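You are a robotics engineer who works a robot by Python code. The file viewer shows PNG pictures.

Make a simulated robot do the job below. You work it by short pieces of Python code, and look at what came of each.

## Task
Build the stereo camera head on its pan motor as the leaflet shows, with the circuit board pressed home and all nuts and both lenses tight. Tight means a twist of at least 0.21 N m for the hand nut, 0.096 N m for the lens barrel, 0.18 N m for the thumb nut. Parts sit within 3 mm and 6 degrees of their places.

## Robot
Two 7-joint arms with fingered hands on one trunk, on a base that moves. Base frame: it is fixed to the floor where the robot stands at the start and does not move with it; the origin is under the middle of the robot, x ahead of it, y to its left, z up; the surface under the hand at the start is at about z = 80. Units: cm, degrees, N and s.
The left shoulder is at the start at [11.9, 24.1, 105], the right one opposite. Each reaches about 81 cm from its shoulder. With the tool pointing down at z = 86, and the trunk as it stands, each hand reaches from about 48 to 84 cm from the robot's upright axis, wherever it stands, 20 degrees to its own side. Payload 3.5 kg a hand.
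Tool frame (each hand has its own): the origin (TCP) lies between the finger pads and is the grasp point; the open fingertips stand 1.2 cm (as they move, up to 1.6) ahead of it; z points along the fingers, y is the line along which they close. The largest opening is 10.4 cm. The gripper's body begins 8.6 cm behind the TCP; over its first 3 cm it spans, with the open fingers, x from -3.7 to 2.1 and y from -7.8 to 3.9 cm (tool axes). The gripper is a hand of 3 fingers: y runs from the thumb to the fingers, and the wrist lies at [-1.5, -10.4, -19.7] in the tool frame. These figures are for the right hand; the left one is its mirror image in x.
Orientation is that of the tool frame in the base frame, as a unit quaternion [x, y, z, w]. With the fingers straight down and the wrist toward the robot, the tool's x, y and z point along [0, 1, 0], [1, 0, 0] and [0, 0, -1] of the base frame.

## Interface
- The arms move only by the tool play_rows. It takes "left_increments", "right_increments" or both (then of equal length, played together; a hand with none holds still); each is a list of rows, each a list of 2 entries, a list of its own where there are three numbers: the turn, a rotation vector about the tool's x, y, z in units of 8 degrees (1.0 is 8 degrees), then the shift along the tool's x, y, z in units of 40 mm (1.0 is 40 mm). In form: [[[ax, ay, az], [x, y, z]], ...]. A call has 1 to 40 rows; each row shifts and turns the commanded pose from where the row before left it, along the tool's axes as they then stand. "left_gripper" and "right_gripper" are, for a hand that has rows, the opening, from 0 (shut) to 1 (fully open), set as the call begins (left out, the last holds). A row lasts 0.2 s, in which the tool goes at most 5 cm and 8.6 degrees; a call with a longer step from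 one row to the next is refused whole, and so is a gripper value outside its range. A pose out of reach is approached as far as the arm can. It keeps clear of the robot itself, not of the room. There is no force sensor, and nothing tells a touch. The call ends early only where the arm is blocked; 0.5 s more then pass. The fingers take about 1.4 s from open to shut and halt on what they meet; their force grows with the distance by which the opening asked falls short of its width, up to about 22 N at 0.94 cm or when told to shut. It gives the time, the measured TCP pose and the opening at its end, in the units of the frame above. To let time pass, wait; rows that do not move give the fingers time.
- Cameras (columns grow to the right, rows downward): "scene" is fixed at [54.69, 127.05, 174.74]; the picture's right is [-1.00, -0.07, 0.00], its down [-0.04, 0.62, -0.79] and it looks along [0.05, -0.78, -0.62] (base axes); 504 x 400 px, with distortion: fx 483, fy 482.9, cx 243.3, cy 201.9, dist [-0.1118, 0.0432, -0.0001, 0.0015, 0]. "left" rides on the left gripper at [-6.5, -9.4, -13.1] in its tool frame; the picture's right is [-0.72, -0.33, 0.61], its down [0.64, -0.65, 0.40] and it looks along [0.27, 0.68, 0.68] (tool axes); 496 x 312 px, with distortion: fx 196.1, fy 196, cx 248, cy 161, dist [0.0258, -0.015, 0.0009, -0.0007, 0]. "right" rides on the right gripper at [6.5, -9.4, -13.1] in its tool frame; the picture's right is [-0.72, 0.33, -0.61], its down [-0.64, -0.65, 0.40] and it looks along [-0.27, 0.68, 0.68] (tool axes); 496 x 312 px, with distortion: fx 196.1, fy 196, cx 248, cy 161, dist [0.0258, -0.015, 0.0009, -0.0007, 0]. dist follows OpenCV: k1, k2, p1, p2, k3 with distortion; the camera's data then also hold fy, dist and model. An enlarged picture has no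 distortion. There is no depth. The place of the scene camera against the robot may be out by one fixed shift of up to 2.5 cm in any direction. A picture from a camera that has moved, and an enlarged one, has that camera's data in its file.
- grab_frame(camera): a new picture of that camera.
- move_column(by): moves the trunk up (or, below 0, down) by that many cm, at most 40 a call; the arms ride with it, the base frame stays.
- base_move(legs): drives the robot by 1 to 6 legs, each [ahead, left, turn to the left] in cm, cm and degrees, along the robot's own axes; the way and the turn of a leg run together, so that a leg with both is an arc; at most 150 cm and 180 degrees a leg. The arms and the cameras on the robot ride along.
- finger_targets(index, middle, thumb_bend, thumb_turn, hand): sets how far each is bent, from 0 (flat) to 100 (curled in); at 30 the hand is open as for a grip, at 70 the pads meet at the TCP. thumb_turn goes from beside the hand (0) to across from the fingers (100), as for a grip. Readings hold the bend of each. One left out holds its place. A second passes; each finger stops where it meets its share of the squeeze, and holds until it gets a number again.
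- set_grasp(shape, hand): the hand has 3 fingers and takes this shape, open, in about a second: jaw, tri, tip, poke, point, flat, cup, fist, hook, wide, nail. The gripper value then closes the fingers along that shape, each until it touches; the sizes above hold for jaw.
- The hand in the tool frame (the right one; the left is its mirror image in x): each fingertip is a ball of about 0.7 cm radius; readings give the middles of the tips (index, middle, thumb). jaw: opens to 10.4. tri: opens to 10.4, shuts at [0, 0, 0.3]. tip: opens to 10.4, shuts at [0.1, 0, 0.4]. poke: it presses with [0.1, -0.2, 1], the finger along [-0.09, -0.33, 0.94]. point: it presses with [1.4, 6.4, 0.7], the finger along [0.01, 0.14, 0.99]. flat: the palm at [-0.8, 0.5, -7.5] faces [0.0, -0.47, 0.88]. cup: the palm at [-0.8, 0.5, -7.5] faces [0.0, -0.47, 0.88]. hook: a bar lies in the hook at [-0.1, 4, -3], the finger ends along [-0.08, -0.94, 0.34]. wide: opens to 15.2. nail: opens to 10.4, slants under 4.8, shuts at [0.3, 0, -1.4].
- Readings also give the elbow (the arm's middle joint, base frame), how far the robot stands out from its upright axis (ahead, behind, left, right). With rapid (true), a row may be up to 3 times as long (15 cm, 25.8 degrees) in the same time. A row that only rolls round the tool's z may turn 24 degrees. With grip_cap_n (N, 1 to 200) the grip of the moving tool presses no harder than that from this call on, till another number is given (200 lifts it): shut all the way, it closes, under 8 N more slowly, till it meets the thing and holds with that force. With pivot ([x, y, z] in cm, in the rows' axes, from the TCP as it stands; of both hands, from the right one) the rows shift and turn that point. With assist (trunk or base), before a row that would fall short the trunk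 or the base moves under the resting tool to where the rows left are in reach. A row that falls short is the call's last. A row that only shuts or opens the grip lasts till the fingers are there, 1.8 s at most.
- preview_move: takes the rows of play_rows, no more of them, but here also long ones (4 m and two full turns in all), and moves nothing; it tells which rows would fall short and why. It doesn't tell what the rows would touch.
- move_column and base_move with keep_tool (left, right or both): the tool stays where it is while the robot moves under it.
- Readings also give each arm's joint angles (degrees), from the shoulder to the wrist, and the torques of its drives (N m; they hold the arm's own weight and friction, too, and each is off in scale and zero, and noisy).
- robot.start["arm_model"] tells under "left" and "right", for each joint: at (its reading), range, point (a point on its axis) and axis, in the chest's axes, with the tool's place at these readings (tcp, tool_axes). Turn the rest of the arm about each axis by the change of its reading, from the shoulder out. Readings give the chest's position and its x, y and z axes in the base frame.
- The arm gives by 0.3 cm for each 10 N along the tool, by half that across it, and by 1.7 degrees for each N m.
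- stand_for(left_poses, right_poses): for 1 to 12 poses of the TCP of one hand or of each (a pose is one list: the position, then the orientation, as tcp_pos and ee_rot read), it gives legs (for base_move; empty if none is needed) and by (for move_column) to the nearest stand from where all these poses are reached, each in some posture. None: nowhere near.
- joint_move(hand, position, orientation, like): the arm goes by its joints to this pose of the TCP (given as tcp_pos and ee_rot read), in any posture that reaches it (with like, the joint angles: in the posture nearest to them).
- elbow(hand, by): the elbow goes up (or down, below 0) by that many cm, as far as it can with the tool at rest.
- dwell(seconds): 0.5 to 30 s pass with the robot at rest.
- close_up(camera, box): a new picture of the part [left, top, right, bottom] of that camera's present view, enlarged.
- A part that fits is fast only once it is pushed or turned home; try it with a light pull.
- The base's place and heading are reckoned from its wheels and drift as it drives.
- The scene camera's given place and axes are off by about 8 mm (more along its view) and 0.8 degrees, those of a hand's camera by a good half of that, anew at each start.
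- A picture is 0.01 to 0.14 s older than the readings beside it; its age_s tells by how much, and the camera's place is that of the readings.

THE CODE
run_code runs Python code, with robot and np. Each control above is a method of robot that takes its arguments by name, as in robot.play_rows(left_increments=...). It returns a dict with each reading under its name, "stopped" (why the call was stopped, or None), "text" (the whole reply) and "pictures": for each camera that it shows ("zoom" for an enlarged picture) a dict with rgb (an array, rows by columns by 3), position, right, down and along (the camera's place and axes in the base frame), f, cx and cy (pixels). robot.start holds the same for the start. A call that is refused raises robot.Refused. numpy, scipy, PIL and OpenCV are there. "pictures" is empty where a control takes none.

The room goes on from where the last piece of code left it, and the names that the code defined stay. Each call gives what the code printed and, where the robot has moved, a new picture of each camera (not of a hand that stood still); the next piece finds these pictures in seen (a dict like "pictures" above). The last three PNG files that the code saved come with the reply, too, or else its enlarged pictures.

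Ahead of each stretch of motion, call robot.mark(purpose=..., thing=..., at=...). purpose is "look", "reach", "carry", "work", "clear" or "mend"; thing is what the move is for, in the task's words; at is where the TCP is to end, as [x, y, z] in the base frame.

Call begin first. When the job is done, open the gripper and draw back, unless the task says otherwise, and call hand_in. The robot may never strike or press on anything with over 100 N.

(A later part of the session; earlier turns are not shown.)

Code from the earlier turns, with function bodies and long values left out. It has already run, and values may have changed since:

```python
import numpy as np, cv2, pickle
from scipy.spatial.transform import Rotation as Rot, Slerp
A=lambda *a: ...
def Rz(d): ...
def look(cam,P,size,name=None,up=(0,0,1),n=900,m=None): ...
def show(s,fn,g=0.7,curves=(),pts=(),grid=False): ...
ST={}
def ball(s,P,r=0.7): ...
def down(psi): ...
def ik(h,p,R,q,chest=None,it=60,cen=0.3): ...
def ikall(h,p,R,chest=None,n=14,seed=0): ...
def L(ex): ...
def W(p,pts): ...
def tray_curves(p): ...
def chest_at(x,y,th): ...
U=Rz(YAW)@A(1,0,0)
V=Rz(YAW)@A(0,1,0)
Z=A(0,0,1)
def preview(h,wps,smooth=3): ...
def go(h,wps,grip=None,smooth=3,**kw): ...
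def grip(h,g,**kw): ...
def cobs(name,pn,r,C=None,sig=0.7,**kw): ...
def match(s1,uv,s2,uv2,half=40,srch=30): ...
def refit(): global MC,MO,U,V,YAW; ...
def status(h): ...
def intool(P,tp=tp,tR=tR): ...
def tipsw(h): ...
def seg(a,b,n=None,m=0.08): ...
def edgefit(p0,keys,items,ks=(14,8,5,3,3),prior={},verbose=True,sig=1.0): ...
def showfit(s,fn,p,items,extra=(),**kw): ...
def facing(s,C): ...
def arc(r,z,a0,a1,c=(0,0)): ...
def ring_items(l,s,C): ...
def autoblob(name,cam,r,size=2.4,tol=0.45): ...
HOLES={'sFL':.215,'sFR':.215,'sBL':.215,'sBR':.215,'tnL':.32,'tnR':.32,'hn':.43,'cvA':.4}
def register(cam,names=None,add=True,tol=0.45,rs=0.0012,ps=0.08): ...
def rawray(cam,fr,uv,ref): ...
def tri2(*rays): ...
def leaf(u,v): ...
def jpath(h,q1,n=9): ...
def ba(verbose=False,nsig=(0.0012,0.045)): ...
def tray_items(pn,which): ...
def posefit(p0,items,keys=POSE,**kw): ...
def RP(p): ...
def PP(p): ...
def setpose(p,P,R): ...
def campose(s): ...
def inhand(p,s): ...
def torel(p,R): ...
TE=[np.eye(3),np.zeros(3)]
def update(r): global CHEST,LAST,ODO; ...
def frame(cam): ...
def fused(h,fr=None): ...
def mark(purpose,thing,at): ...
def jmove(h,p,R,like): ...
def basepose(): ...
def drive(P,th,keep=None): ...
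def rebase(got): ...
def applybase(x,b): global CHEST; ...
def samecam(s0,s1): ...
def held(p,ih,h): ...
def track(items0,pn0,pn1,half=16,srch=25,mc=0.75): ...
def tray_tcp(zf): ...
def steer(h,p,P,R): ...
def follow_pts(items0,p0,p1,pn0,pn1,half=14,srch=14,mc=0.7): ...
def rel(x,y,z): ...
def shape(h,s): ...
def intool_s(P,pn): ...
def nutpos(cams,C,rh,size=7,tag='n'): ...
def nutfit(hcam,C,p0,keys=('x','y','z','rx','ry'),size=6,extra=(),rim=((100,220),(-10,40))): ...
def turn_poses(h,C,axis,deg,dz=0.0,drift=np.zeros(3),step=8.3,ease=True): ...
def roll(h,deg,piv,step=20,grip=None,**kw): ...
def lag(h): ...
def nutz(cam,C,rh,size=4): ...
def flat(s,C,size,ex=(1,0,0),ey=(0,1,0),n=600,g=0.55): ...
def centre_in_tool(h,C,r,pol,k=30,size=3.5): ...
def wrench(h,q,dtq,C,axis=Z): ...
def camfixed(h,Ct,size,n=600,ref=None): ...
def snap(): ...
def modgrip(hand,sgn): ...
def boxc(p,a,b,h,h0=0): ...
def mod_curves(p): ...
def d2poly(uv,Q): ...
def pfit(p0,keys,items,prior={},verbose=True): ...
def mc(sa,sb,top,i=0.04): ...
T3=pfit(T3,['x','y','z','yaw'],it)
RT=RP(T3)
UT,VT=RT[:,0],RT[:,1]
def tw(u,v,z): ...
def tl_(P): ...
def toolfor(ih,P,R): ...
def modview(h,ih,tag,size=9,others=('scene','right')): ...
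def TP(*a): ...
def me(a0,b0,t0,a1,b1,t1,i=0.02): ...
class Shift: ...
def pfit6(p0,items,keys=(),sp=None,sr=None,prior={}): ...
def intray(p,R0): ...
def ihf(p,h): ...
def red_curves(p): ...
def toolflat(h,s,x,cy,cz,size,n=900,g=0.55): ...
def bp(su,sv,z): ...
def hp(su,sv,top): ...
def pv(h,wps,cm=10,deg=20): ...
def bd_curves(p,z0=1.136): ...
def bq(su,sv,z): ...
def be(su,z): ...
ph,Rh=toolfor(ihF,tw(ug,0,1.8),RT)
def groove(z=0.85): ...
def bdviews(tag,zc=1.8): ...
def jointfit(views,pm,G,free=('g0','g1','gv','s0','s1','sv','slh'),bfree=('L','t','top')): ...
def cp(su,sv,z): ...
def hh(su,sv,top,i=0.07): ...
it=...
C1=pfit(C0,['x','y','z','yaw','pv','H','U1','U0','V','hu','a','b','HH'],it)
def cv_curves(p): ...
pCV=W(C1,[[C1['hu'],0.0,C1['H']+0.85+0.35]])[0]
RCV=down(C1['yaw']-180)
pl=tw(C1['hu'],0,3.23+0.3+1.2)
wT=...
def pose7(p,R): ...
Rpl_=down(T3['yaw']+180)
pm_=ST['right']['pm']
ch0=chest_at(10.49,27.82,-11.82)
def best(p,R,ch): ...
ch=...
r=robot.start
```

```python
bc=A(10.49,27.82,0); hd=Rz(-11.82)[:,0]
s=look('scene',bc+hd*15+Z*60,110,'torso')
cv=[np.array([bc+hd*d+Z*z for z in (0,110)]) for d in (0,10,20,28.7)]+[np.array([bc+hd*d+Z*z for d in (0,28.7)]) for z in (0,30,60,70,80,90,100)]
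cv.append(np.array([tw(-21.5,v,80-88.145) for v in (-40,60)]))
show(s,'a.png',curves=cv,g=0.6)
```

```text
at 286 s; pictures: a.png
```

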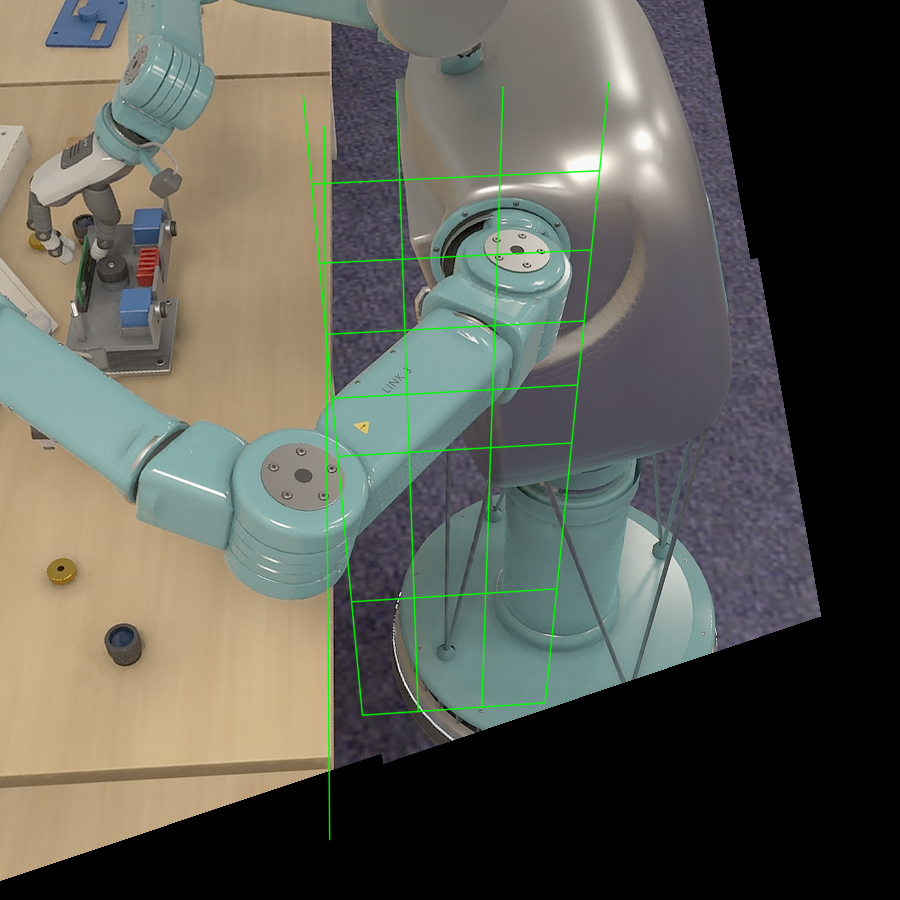

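```python
import dis,io,linecache
def src(f):
    fn=f.__code__.co_filename; L=linecache.getlines(fn)
    print('----',f.__name__,fn,len(L),f.__doc__)
    if L:
        last=max(l for _,_,l in f.__code__.co_lines() if l); print(''.join(L[f.__code__.co_firstlineno-1:last]))
    else:
        out=[];cur=None
        for i in dis.get_instructions(f):
            if i.positions.lineno!=cur: cur=i.positions.lineno; out.append('\n')
            if i.opname in('RESUME','PUSH_NULL','PRECALL','CACHE','POP_TOP','COPY','MAKE_CELL'): continue
            out.append((i.argrepr if i.opname.startswith('LOAD') else i.opname.replace('STORE_FAST','->')+':'+(i.argrepr or '')).replace('NULL + ','').replace('NULL|self + ','.')[:40]+' ')
        print(''.join(out))
for f in (drive,rebase,applybase,autoblob,basepose,register): src(f)
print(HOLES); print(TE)
```

```text
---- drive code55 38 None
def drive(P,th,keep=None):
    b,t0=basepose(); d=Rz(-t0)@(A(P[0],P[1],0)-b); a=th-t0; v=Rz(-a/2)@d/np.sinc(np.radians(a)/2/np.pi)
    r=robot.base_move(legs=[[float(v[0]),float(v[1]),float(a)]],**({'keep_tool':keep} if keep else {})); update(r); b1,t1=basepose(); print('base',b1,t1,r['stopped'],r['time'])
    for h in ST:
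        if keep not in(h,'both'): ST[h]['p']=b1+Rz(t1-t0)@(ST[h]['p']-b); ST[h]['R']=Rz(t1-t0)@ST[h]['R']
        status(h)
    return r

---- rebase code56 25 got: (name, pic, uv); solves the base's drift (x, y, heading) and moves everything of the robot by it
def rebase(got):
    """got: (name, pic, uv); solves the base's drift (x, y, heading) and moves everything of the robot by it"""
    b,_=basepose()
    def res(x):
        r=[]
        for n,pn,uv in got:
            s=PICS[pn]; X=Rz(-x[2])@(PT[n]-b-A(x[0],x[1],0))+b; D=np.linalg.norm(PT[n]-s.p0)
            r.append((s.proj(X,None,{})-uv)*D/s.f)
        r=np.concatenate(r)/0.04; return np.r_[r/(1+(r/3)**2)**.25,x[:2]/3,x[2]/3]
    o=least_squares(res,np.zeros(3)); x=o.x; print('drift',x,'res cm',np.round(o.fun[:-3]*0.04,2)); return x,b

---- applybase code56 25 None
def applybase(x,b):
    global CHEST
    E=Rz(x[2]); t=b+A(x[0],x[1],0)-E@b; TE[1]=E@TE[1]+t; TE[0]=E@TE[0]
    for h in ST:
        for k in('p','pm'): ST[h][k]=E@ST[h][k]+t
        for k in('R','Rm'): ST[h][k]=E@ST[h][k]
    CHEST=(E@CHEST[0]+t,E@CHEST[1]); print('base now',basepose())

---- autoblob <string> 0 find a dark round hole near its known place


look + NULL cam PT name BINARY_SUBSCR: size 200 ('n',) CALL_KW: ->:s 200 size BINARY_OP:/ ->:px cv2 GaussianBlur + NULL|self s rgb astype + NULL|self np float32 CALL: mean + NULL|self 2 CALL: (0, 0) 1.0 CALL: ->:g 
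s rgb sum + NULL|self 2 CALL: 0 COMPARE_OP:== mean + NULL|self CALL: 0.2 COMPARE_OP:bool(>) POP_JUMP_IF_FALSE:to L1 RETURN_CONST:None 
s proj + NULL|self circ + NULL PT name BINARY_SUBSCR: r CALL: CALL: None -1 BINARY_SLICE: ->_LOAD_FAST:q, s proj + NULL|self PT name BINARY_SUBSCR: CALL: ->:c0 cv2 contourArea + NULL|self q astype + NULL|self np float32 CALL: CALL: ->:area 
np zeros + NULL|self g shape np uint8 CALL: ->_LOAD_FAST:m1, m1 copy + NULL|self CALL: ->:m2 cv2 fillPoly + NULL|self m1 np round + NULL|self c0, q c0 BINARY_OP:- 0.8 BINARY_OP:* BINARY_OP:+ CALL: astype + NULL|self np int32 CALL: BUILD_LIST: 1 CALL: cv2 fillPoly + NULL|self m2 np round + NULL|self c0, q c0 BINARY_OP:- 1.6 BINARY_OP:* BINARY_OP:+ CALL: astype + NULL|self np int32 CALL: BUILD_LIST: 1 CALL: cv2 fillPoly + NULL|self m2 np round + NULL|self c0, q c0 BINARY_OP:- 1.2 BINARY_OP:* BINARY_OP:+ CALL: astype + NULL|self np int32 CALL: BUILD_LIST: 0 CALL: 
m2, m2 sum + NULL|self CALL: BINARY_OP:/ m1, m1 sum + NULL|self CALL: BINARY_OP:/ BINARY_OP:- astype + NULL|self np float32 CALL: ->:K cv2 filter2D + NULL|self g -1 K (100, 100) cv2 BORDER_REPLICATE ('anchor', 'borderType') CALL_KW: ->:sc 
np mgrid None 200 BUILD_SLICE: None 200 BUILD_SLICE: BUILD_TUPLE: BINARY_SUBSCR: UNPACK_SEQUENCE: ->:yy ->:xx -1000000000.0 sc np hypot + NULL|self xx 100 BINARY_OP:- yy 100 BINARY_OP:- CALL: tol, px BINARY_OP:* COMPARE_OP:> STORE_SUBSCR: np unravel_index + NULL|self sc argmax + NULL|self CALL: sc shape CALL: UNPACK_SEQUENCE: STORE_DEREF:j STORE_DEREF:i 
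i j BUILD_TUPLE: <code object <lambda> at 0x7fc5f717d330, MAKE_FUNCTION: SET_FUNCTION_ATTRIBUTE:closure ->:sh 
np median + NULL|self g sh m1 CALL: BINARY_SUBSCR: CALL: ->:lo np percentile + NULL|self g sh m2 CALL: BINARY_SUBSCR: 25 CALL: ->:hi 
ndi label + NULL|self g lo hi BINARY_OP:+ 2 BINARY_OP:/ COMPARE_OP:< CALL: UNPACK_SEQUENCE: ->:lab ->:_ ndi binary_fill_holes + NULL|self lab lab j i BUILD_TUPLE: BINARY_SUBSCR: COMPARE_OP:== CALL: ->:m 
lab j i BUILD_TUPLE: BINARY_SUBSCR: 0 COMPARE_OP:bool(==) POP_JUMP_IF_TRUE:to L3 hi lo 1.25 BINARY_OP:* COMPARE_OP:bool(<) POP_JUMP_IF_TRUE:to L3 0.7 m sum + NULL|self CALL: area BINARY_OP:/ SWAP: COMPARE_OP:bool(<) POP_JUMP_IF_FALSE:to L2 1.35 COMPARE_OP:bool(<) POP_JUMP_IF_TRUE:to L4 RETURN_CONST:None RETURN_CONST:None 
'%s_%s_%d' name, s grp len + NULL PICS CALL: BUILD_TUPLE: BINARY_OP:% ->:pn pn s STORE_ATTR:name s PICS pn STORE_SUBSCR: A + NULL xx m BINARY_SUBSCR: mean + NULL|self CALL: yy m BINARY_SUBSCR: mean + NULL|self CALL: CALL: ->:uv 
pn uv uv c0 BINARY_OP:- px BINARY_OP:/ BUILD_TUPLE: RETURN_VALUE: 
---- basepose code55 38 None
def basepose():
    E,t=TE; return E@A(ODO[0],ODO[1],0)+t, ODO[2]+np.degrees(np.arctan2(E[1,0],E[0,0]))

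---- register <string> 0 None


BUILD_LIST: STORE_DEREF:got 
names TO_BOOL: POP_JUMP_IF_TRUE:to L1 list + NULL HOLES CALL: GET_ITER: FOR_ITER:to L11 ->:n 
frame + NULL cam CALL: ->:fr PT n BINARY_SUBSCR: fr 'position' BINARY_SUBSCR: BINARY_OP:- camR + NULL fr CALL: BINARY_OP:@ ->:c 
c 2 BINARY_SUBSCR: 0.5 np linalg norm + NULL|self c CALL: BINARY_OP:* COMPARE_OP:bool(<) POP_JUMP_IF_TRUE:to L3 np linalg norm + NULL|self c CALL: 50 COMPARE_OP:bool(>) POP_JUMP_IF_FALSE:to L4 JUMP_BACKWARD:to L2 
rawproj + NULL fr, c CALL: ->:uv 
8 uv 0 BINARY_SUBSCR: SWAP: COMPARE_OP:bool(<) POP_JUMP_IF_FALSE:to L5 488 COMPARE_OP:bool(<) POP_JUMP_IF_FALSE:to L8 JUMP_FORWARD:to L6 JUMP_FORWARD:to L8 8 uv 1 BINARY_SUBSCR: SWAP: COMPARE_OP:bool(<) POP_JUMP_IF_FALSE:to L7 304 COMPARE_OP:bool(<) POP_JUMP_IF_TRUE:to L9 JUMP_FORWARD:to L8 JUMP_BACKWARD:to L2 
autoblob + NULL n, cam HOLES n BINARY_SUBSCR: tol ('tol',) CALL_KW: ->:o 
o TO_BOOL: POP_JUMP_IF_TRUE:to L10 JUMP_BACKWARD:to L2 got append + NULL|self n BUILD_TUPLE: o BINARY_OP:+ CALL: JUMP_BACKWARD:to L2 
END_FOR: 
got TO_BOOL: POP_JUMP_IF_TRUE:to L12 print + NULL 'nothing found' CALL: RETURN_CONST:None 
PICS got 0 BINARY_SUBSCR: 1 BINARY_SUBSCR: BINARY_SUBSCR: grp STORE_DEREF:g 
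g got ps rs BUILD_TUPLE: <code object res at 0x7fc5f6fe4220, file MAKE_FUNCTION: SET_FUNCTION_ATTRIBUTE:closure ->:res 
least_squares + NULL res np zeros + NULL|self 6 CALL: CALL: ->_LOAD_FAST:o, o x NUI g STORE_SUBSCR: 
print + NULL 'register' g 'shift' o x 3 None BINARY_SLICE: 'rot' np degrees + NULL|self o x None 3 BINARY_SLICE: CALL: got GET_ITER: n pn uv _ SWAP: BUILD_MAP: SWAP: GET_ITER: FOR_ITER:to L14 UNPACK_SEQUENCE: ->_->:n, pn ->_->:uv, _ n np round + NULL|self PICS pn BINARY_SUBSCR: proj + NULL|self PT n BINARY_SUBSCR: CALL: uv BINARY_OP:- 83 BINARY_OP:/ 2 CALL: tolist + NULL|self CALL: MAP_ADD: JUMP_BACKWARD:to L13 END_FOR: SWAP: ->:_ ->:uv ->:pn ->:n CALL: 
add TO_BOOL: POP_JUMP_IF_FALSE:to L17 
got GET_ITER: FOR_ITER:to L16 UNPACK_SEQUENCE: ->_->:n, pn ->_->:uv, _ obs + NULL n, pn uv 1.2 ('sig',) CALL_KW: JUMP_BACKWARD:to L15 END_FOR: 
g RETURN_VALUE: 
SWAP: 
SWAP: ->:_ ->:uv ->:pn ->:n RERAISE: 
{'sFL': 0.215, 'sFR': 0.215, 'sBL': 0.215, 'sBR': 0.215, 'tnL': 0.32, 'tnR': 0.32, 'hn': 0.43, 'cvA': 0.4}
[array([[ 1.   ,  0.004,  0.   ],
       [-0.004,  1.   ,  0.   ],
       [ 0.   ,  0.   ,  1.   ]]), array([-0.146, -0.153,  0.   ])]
at 286 s; pictures: none, as the robot has not moved
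```

```python
p0,R0=ST['right']['p'],ST['right']['R']
b0,th0=basepose(); fw=Rz(th0)[:,0]*5.5
mark('clear','circuit board',p0+Z*7)
go('right',[(p0+Z*2.0+UT*0.1,R0,0.8,5),(p0+Z*6.5-V*1,R0,2.5,8)])
mark('reach','cover',pCV+Z*2.5)
go('right',[(A(63,-4,97),RCV,4,8),(pCV+Z*7.5-fw,RCV,3.5,8)],grip=0.36)
drive(b0+fw,th0)
got=[]
for cam,names in (('left',['sFL','sBL','tnL']),('right',['tnR','cvA'])):
    for n in names:
        try:
            o=autoblob(n,cam,HOLES[n],tol=0.7)
            print(cam,n,o)
            if o: got.append((n,o[0],o[1]))
        except Exception as e: print(cam,n,e)
x,b=rebase(got)
```

```text
right t=288.1 stop=None cmd=[61.785 13.612 97.632] real-cmd=[ 0.039 -0.111  0.01 ] rot=[ 0.046 -0.04   0.062] gap=1.89 bend=[64.0, 64.0, 63.0, 100.0]
   tips=[[0.62, 1.62, 0.4], [-1.04, 1.5, 0.33], [-0.01, -1.74, 0.26]] q=[122.   19.5 -82.8 111.1  66.7 -99.9  87.5] tq=[13.55  1.15  7.18 -1.01 -0.42  0.03  0.08]
right t=290.7 stop=None cmd=[ 70.267 -13.476  92.617] real-cmd=[-0.065  0.058 -0.068] rot=[-0.067  0.16   0.072] gap=3.79 bend=[56.0, 56.0, 56.0, 100.0]
   tips=[[0.6, 2.55, 0.43], [-1.13, 2.6, 0.28], [-0.02, -2.64, 0.26]] q=[109.7  47.4 -82.   89.4  63.9 -77.1  51.2] tq=[14.74  0.57  7.81  0.19 -0.27  0.4   0.11]
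base [16.071 27.074  0.   ] -12.123081542897049 None 291.9
left t=291.9 stop=None cmd=[72.648 39.811 94.145] real-cmd=[-0.245 -0.568  0.08 ] rot=[ 0.166 -0.09   0.079] gap=4.63 bend=[52.0, 93.0, 51.0, 100.0]
   tips=[[0.03, 3.05, 0.46], [0.9, -0.38, -4.69], [-0.07, -3.03, 0.31]] q=[113.   59.4 -83.   95.7 121.2 -76.5 -46.3] tq=[11.09 -0.69  5.55  0.11  0.24  0.37 -0.09]
right t=291.9 stop=None cmd=[ 75.501 -14.304  92.617] real-cmd=[ 0.075 -0.421 -0.029] rot=[-0.125  0.015  0.17 ] gap=3.79 bend=[56.0, 56.0, 56.0, 100.0]
   tips=[[0.6, 2.55, 0.43], [-1.13, 2.6, 0.28], [-0.02, -2.64, 0.26]] q=[109.7  47.4 -82.   89.4  63.8 -77.   51.3] tq=[15.02  0.68  7.98  0.16 -0.21  0.35  0.07]
left sFL ('sFL_l114_321', array([ 89.938, 107.165]), array([-0.114,  0.091]))
left sBL ('sBL_l114_322', array([ 87.074, 105.691]), array([-0.148,  0.074]))
left tnL ('tnL_l114_323', array([83.163, 87.179]), array([-0.196, -0.147]))
right tnR None
right cvA ('cvA_r115_324', array([108.593,  95.361]), array([ 0.108, -0.049]))
drift [-0.17  -0.233  0.213] res cm [-0.   -0.    0.01 -0.03  0.03 -0.04 -0.1   0.  ]
at 292 s; pictures: scene, right, left, 2508_zoom.png, 2510_zoom.png, 2512_zoom.png
```

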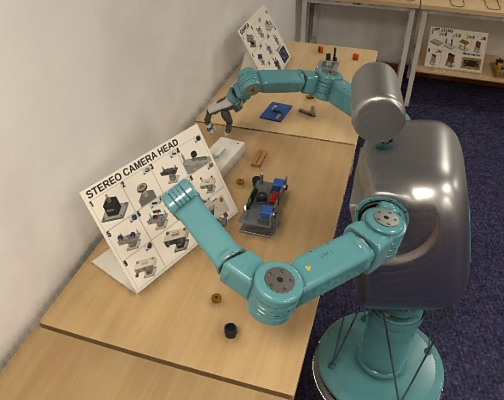

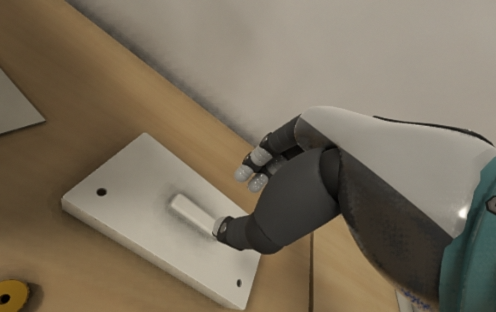

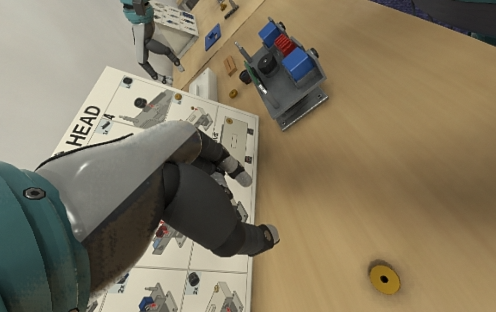

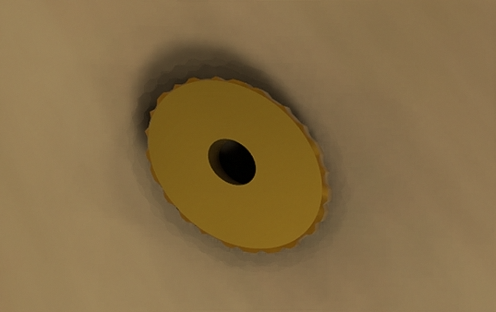

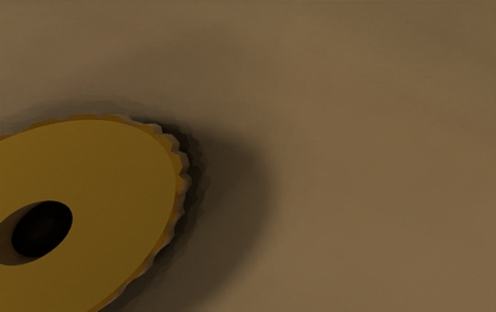

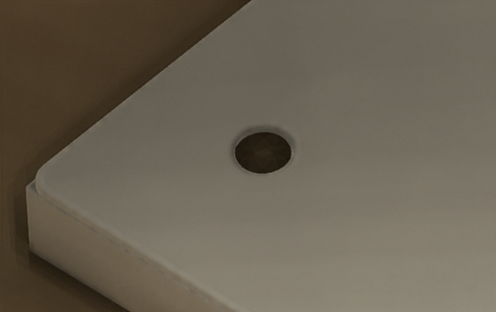

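```python
applybase(x,b)
for h,e in (('left',A(-0.272,-0.085,0.031)),('right',A(-0.065,0.058,-0.068))):
    ST[h]['p']=fused(h)[0]-e; status(h)
s=look('right',W(C1,[[0,0,4]])[0],24,'cv_r3'); show(s,'a.png',curves=cv_curves(C1),grid=True,g=0.6)
s2=look('scene',W(C1,[[0,0,6]])[0],18,'cv_s3'); show(s2,'b.png',curves=cv_curves(C1)+[ball(s2,t) for t in tipsw('right')],grid=True,g=0.8)
sl=look('left',tw(0,0,2),22,'t_l17'); show(sl,'c.png',g=0.6,curves=tray_curves(T3))
```

```text
base now (array([15.901, 26.841,  0.   ]), np.float64(-11.910525563554167))
left t=291.9 stop=None cmd=[72.459 39.303 94.193] real-cmd=[-0.272 -0.085  0.031] rot=[ 0.167 -0.09   0.079] gap=4.63 bend=[52.0, 93.0, 51.0, 100.0]
   tips=[[0.03, 3.05, 0.46], [0.9, -0.38, -4.69], [-0.07, -3.03, 0.31]] q=[113.   59.4 -83.   95.7 121.2 -76.5 -46.3] tq=[11.09 -0.69  5.55  0.11  0.24  0.37 -0.09]
right t=291.9 stop=None cmd=[ 75.626 -14.795  92.656] real-cmd=[-0.065  0.058 -0.068] rot=[-0.125  0.014  0.17 ] gap=3.79 bend=[56.0, 56.0, 56.0, 100.0]
   tips=[[0.6, 2.55, 0.43], [-1.13, 2.6, 0.28], [-0.02, -2.64, 0.26]] q=[109.7  47.4 -82.   89.4  63.8 -77.   51.3] tq=[15.02  0.68  7.98  0.16 -0.21  0.35  0.07]
at 292 s; pictures: a.png, b.png, c.png
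```

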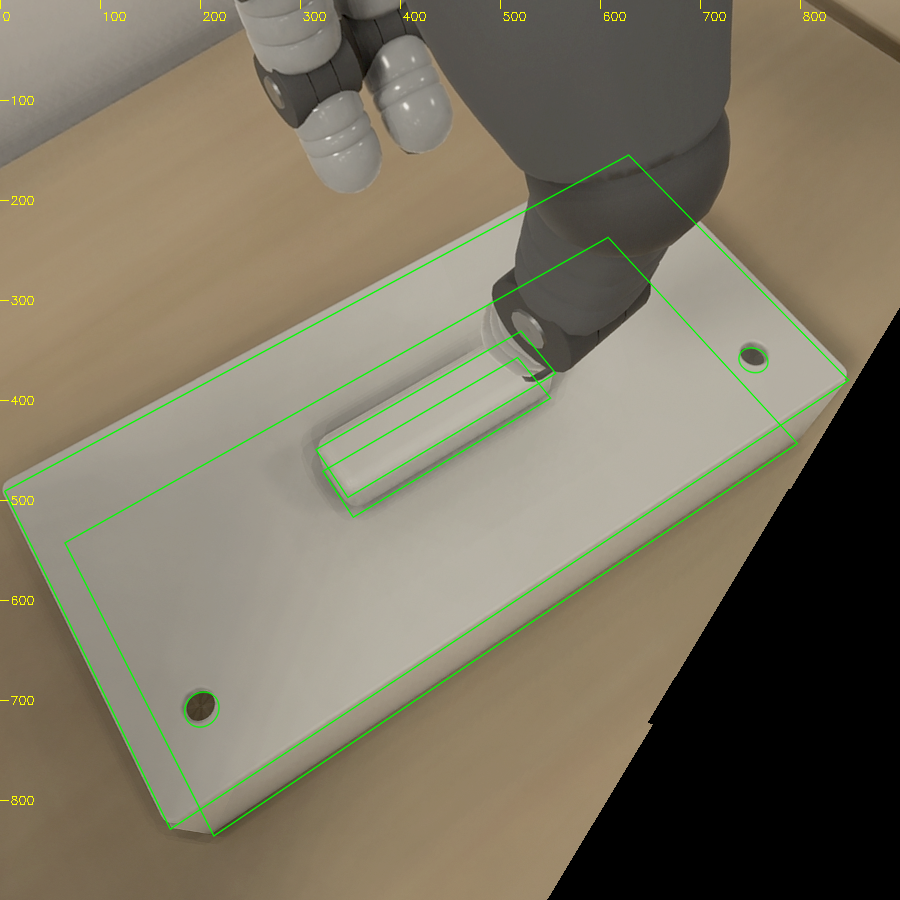

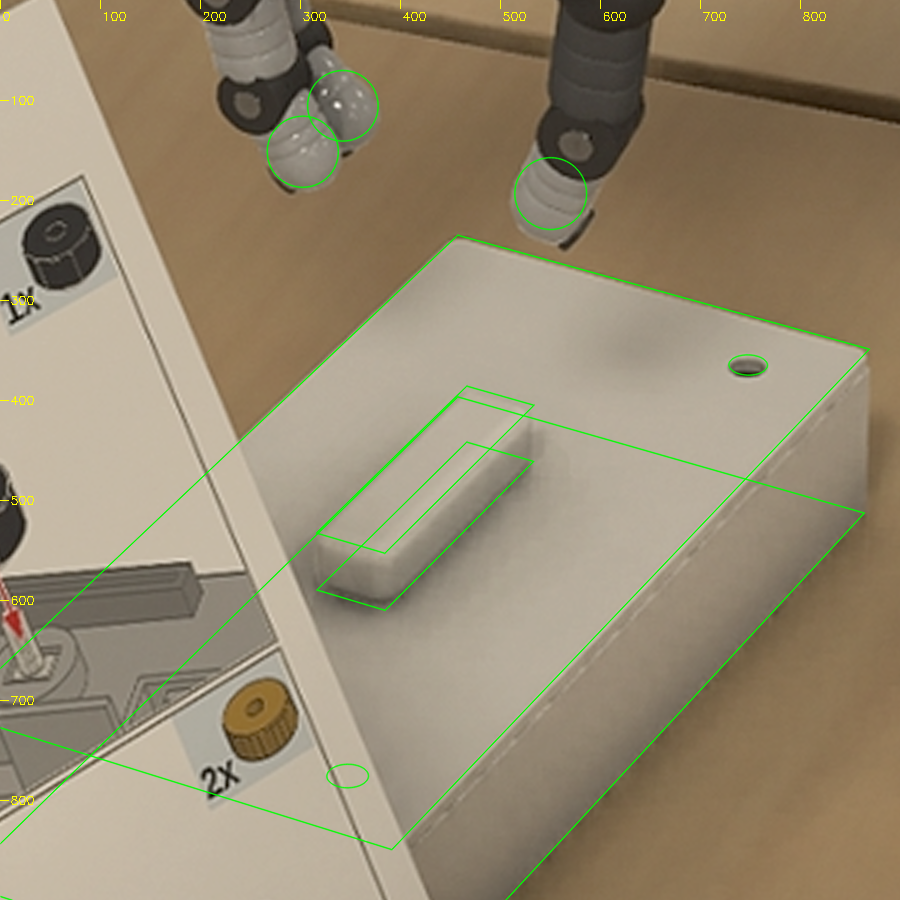

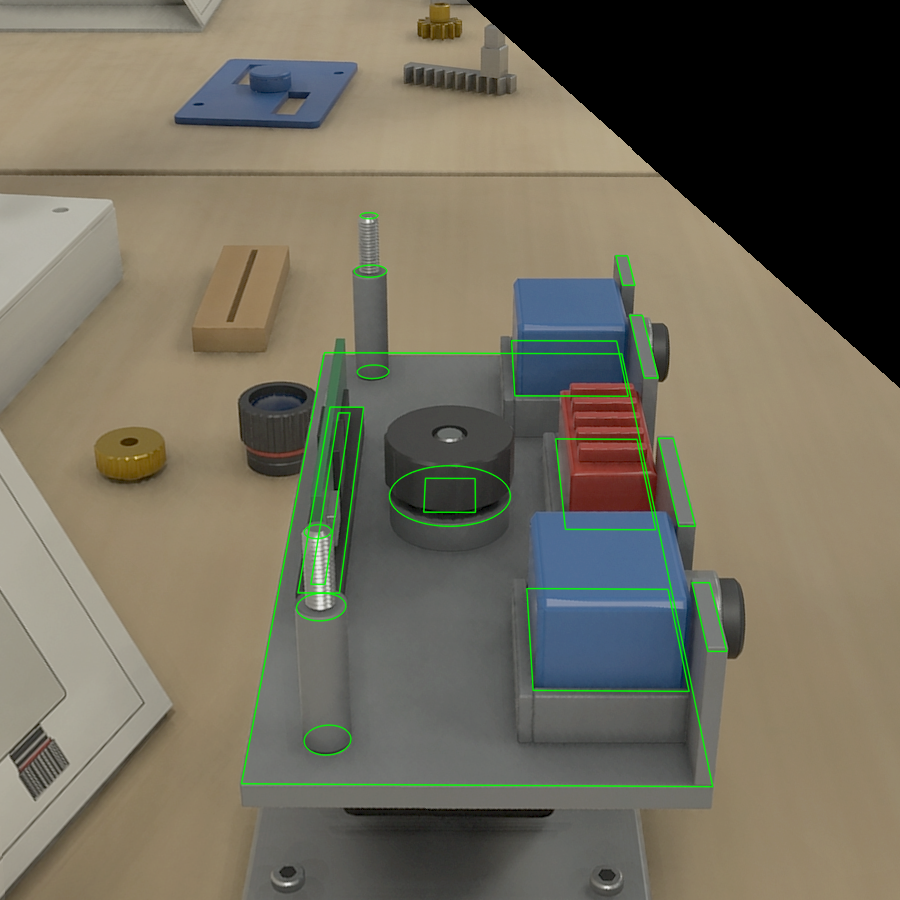

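```python
pf,Rf=fused('right'); ax=RCV[:,1]
tgt=pCV+ax*0.08; tgt[2]=85.25; tgt=tgt+(ST['right']['p']-pf)*A(.5,.5,.5)
mark('reach','cover',tgt)
go('right',[(tgt+Z*1.5,RCV,2.2,5),(tgt,RCV,0.8,5)])
grip('right',0.0,grip_cap_n=200)
print((tipsw('right')-PP(C1))@RP(C1))
s=look('right',W(C1,[[0,0,4]])[0],26,'cv_r4'); show(s,'a.png',curves=cv_curves(C1),grid=True,g=0.6)
s2=look('scene',W(C1,[[0,1,5]])[0],16,'cv_s4'); show(s2,'b.png',curves=cv_curves(C1),grid=True,g=0.8)
```

```text
right t=293.6 stop=None cmd=[ 75.754 -14.678  85.284] real-cmd=[0.048 0.137 0.029] rot=[-0.115 -0.03   0.21 ] gap=3.79 bend=[56.0, 56.0, 56.0, 100.0]
   tips=[[0.6, 2.55, 0.43], [-1.13, 2.6, 0.28], [-0.02, -2.64, 0.26]] q=[101.4  47.9 -83.6  90.6  57.2 -70.2  55.2] tq=[14.68  1.15  7.74  0.28 -0.18  0.28  0.05]
right t=294.4 stop=None cmd=[ 75.754 -14.678  85.284] real-cmd=[0.035 0.135 0.04 ] rot=[-0.109 -0.022  0.178] gap=2.51 bend=[61.0, 61.0, 60.0, 100.0]
   tips=[[0.59, 1.83, 0.45], [-1.11, 1.81, 0.29], [0.01, -1.95, 0.26]] q=[101.4  47.9 -83.6  90.6  57.2 -70.2  55.2] tq=[15.    1.18  7.74  0.16 -0.2   0.26  0.03]
[[-2.472 -0.718  5.012]
 [-2.457  0.982  5.174]
 [ 1.306 -0.126  5.199]]
at 294 s; pictures: scene, right, a.png, b.png
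```

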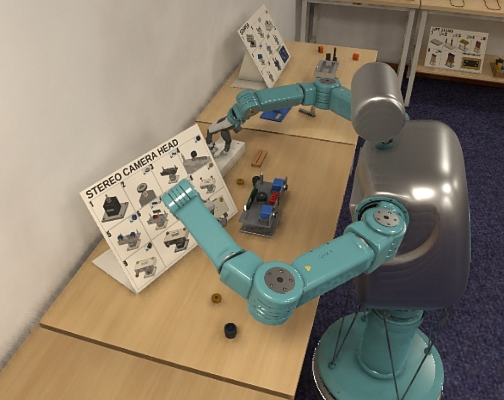

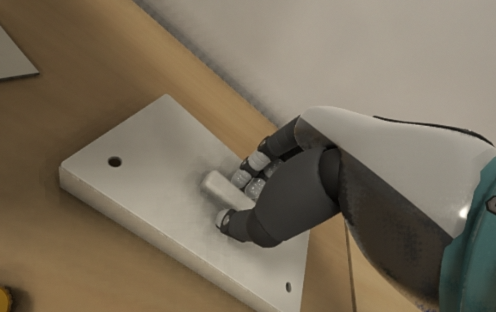

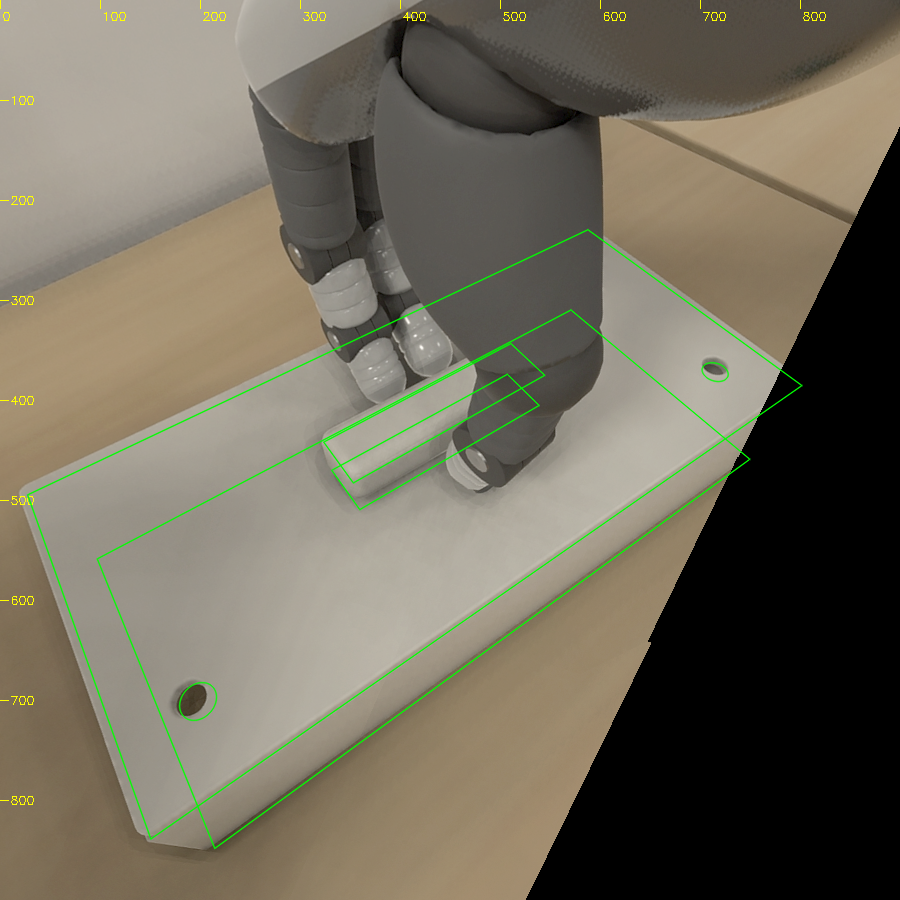

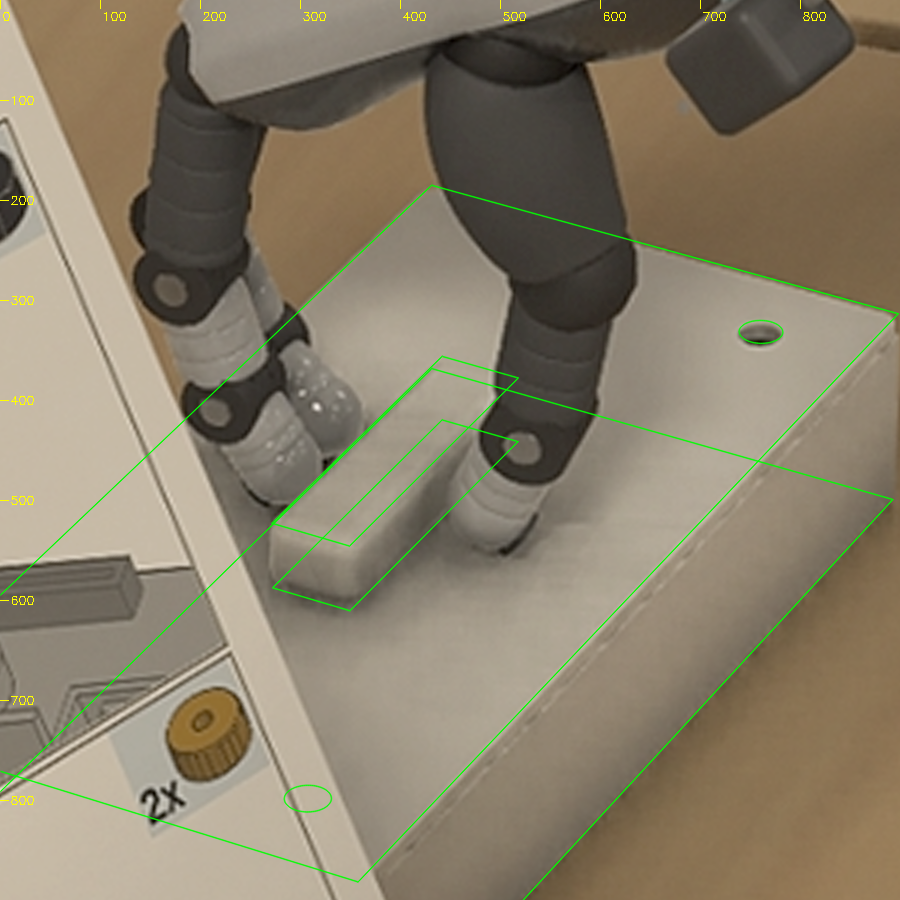

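```python
r=robot.dwell(seconds=0.5); update(r); status('right')
print((tipsw('right')-PP(C1))@RP(C1))
s=look('right',W(C1,[[-0.5,0,5]])[0],9,'cv_r5'); show(s,'a.png',grid=True,g=0.6)
s2=look('scene',W(C1,[[-0.5,0,5]])[0],9,'cv_s5'); show(s2,'b.png',grid=True,g=0.8)
```

```text
right t=294.9 stop=None cmd=[ 75.754 -14.678  85.284] real-cmd=[ 0.057  0.045 -0.015] rot=[-0.12  -0.021  0.123] gap=1.3 bend=[64.0, 65.0, 64.0, 100.0]
   tips=[[0.58, 1.34, 0.44], [-1.01, 1.4, 0.41], [-0.05, -1.65, 0.26]] q=[101.4  47.9 -83.6  90.5  57.2 -70.2  55.2] tq=[14.4   0.61  7.03  0.15 -0.06  0.13 -0.01]
[[-2.035 -0.628  4.965]
 [-2.098  0.962  4.998]
 [ 0.954  0.008  5.143]]
at 295 s; pictures: scene, right, a.png, b.png
```

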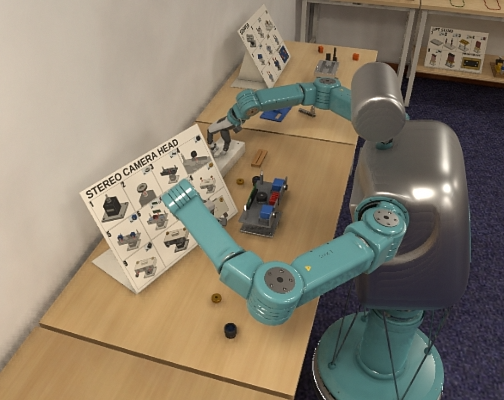

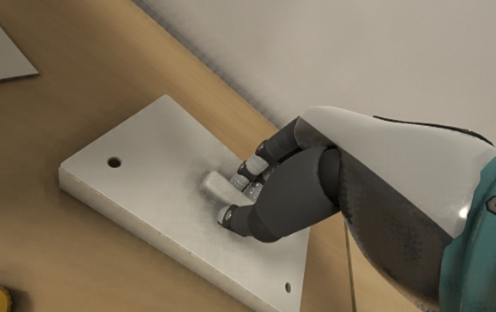

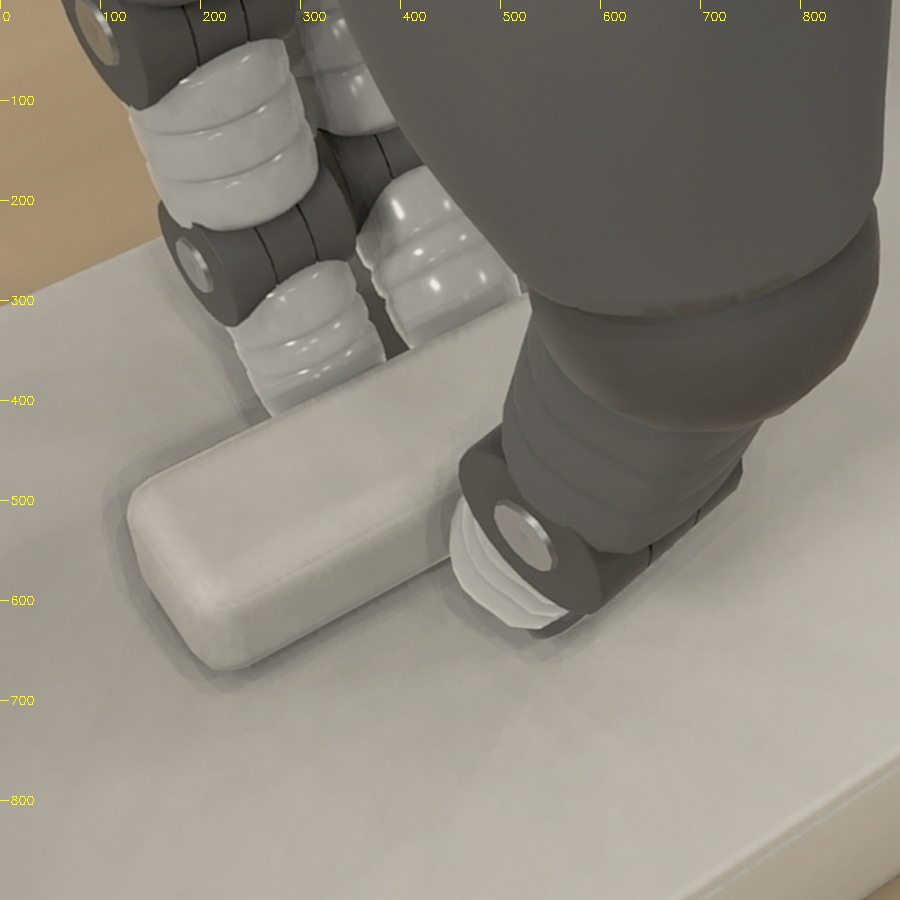

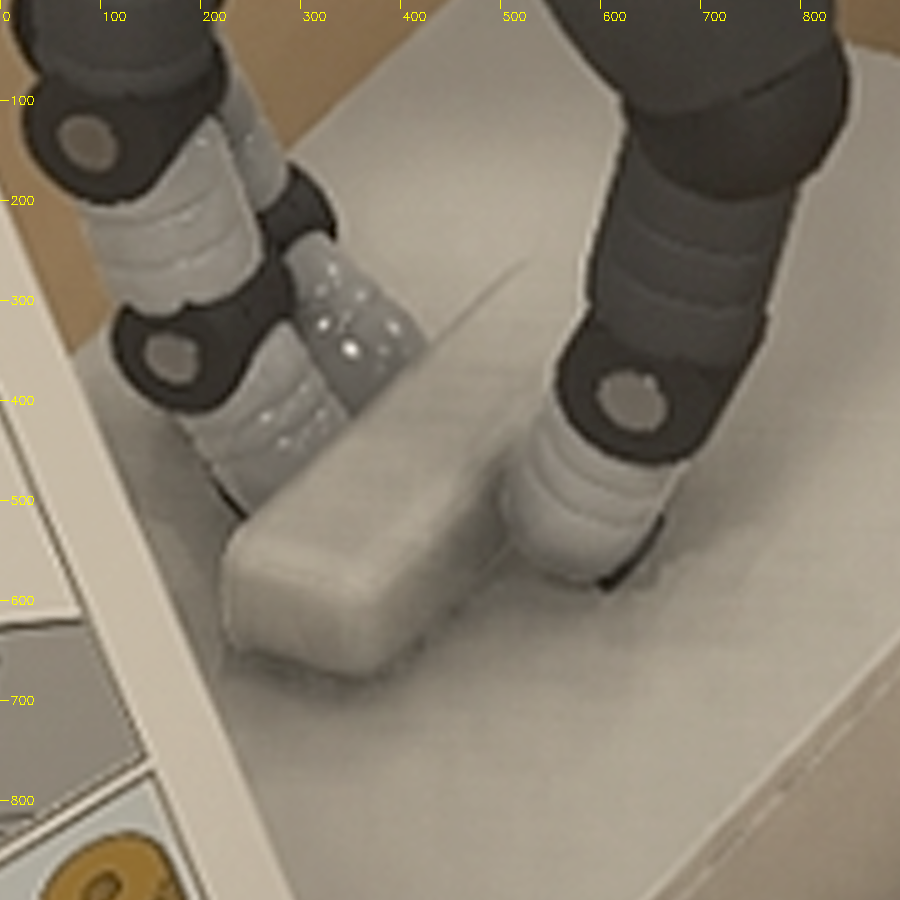

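```python
sA=look('right',W(C1,[[0,0,4]])[0],26,'cv_r6')
ihF=ihf(C1,'right'); ihL=inhand(C1,sA)
p0,R0=ST['right']['p'],ST['right']['R']
mark('carry','cover',pl+Z*5)
go('right',[(p0+Z*1.2,R0,0.5,5),(p0+Z*4-U*1-V*0.5,R0,1.3,5)])
pm=held(C1,ihF,'right')
s=look('right',W(pm,[[0,0,4]])[0],26,'cv_r7'); show(s,'a.png',curves=cv_curves(pm),grid=True,g=0.6)
s2=look('scene',W(pm,[[0,2,3]])[0],22,'cv_s7'); show(s2,'b.png',curves=cv_curves(pm),grid=True,g=0.8)
```

```text
right t=297.6 stop=None cmd=[ 74.669 -14.948  89.284] real-cmd=[-0.095  0.03  -0.056] rot=[-0.105 -0.008  0.086] gap=1.35 bend=[66.0, 66.0, 64.0, 100.0]
   tips=[[0.47, 1.34, 0.45], [-1.02, 1.28, 0.33], [-0.04, -1.37, 0.21]] q=[105.5  49.8 -82.5  93.2  60.6 -74.4  54.1] tq=[16.3   0.24  9.    0.3  -0.33  0.33  0.11]
at 298 s; pictures: scene, right, a.png, b.png
```

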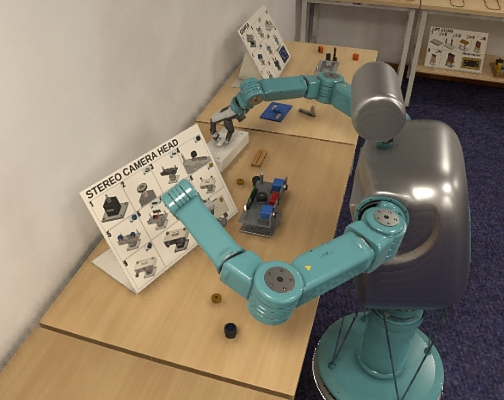

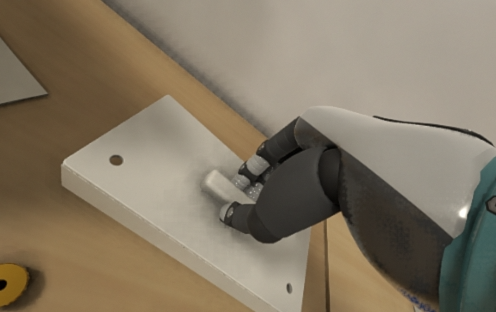

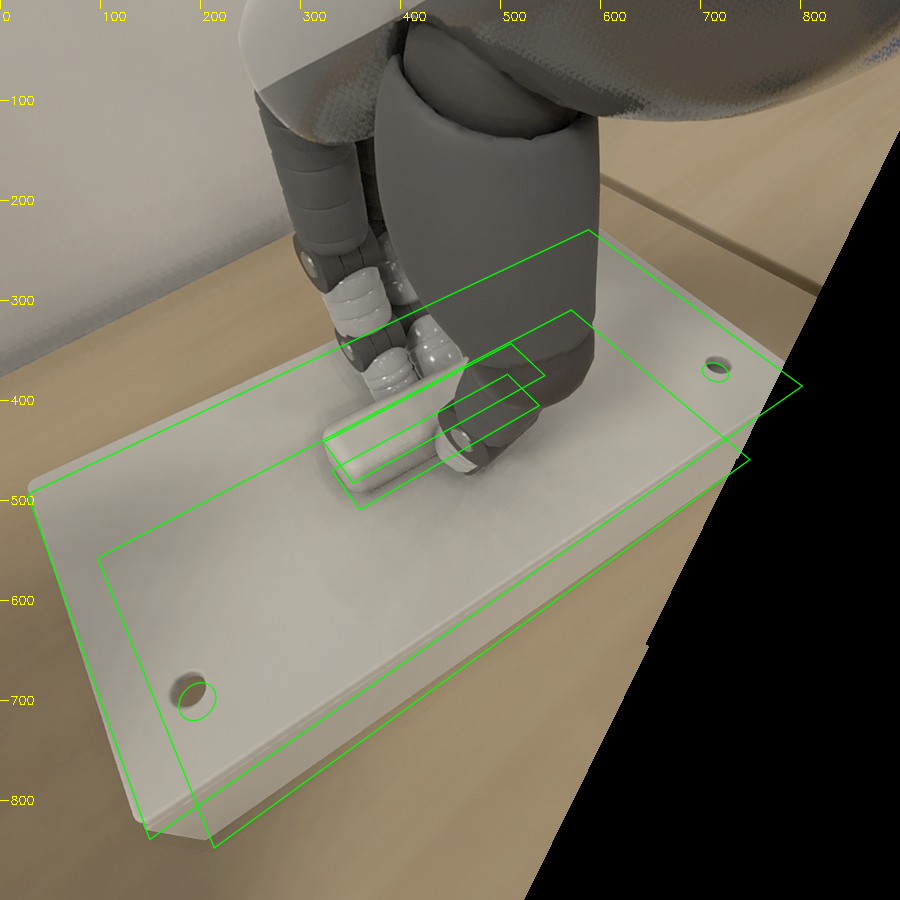

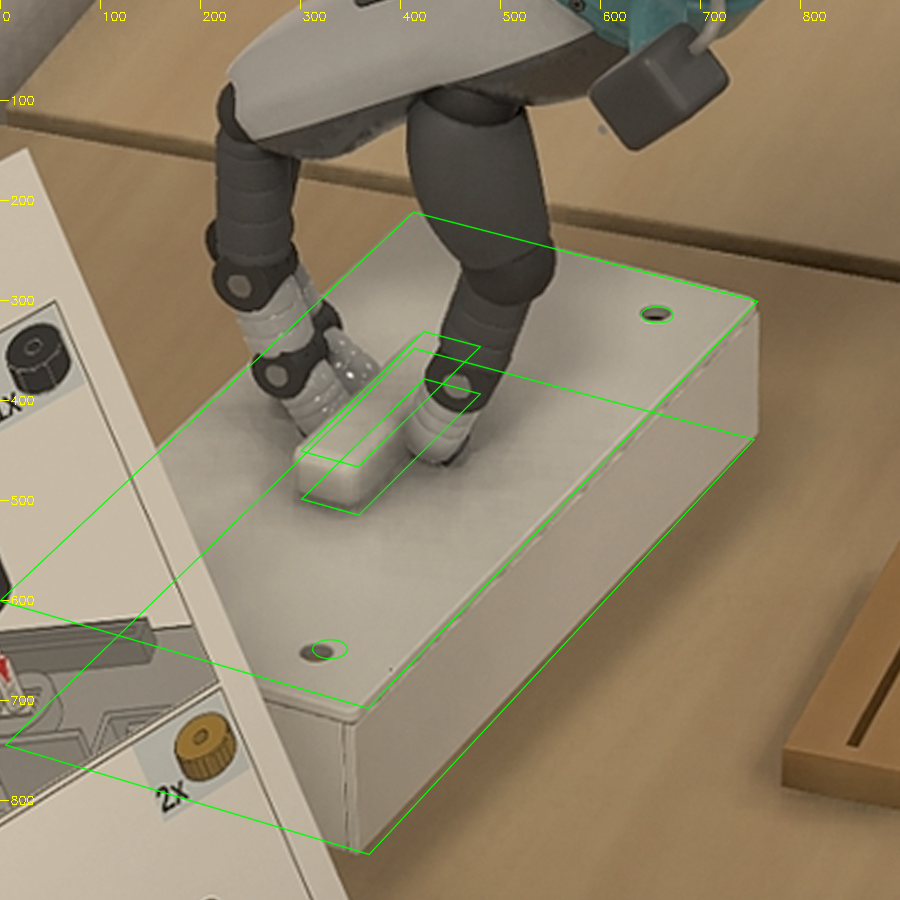

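```python
def ce(u,z): return lambda p:[[p['U1'] if u>0 else -p['U0'],-p['V'],p['H']*z],[p['U1'] if u>0 else -p['U0'],p['V'],p['H']*z]]
it=[(s,ch(-1),[(188,690)],1),(s,ch(1),[(718,365)],1),(s,cp(1,-1,1),[(134,822)],3),(s,cp(-1,-1,1),[(26,484)],3),(s,cp(1,-1,0),[(207,839)],2),(s,ce(-1,1),[(200,403)],2),
(s2,ch(1),[(656,313)],1.5),(s2,ch(-1),[(316,653)],1.5),(s2,cp(1,1,1),[(758,301)],3),(s2,cp(-1,1,1),[(414,212)],3),(s2,cp(1,1,0),[(758,435)],3),(s2,cp(1,-1,0),[(357,853)],3)]
C2=pfit6(pm,it,keys=['pv','V','U1','U0','H'],prior=dict(pv=.05,V=.05,U1=.05,U0=.05,H=.05))
ihF=ihf(C2,'right'); print(ihF)
ph,Rh=toolfor(ihF,tw(0,0,5.7),RT); print(ph,Rh)
p0,R0=ST['right']['p'],ST['right']['R']
wT=[(A(68,-16,94),down(-5),3,7),(A(60,-12,99),down(50),3,7.5),(A(56,-2,101),down(105),3,7.5),(ph+Z*1.5-V*5-U*1.5,Rh@Rz(12),3,7.5),(ph,Rh,1.6,4)]
preview('right',wT+[(ph-Z*6.2,Rh,4,8)])
```

```text
Traceback (most recent call last):
  File "code158", line 2, in <module>
    it=[(s,ch(-1),[(188,690)],1),(s,ch(1),[(718,365)],1),(s,cp(1,-1,1),[(134,822)],3),(s,cp(-1,-1,1),[(26,484)],3),(s,cp(1,-1,0),[(207,839)],2),(s,ce(-1,1),[(200,403)],2),
           ~~^^^^
TypeError: 'tuple' object is not callable
at 298 s; pictures: none, as the robot has not moved
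```

```python
def chole(sv): return lambda p:[[p['pu'],sv*p['pv'],p['H']]]
it=[(s,chole(-1),[(188,690)],1),(s,chole(1),[(718,365)],1),(s,cp(1,-1,1),[(134,822)],3),(s,cp(-1,-1,1),[(26,484)],3),(s,cp(1,-1,0),[(207,839)],2),(s,ce(-1,1),[(200,403)],2),
(s2,chole(1),[(656,313)],1.5),(s2,chole(-1),[(316,653)],1.5),(s2,cp(1,1,1),[(758,301)],3),(s2,cp(-1,1,1),[(414,212)],3),(s2,cp(1,1,0),[(758,435)],3),(s2,cp(1,-1,0),[(357,853)],3)]
C2=pfit6(pm,it,keys=['pv','V','U1','U0','H'],prior=dict(pv=.05,V=.05,U1=.05,U0=.05,H=.05))
ihF=ihf(C2,'right'); print(ihF)
ph,Rh=toolfor(ihF,tw(0,0,5.7),RT); print(ph,Rh)
p0,R0=ST['right']['p'],ST['right']['R']
wT=[(A(68,-16,94),down(-5),3,7),(A(60,-12,99),down(50),3,7.5),(A(56,-2,101),down(105),3,7.5),(ph+Z*1.5-V*5-U*1.5,Rh@Rz(12),3,7.5),(ph,Rh,1.6,4)]
preview('right',wT+[(ph-Z*6.2,Rh,4,8)])
```

```text
dx [ 0.108 -0.097 -0.014 -0.077  0.829 -1.03   8.647 10.381  4.355  5.454  4.053] sd [0.041 0.045 0.058 0.306 0.484 0.199 0.054 0.048 0.034 0.051 0.042] res [0.0, -0.5, 1.8, -3.9, -1.7, -1.0, -1.2, -0.2, 0.1, 0.6, -1.6, -0.4, 1.6, 0.9, 3.2, 0.0, 1.2, -0.2, 1.0, 0.5, -0.2, 0.5, 0.0, 1.5, 0.9, 0.3, 1.0, -0.0]
(array([-0.088, -0.567,  5.419]), array([[ 0.02 , -1.   ,  0.004],
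       [-1.   , -0.02 ,  0.014],
       [-0.014, -0.005, -1.   ]]))
[58.988 16.759 99.271] [[-0.192 -0.981 -0.015]
 [-0.981  0.192 -0.002]
 [ 0.004  0.014 -1.   ]]
  own IK: worst err 0.00, least margin 4, end q [ 117.    4.  -92.   71.  136. -106. -108.]
34 rows: every row is in reach
right fingertips at the last pose, as now bent (base frame): [[57.7, 17.1, 92.7], [58.0, 18.6, 92.8], [60.4, 17.0, 92.8]]
at 298 s; pictures: scene
```

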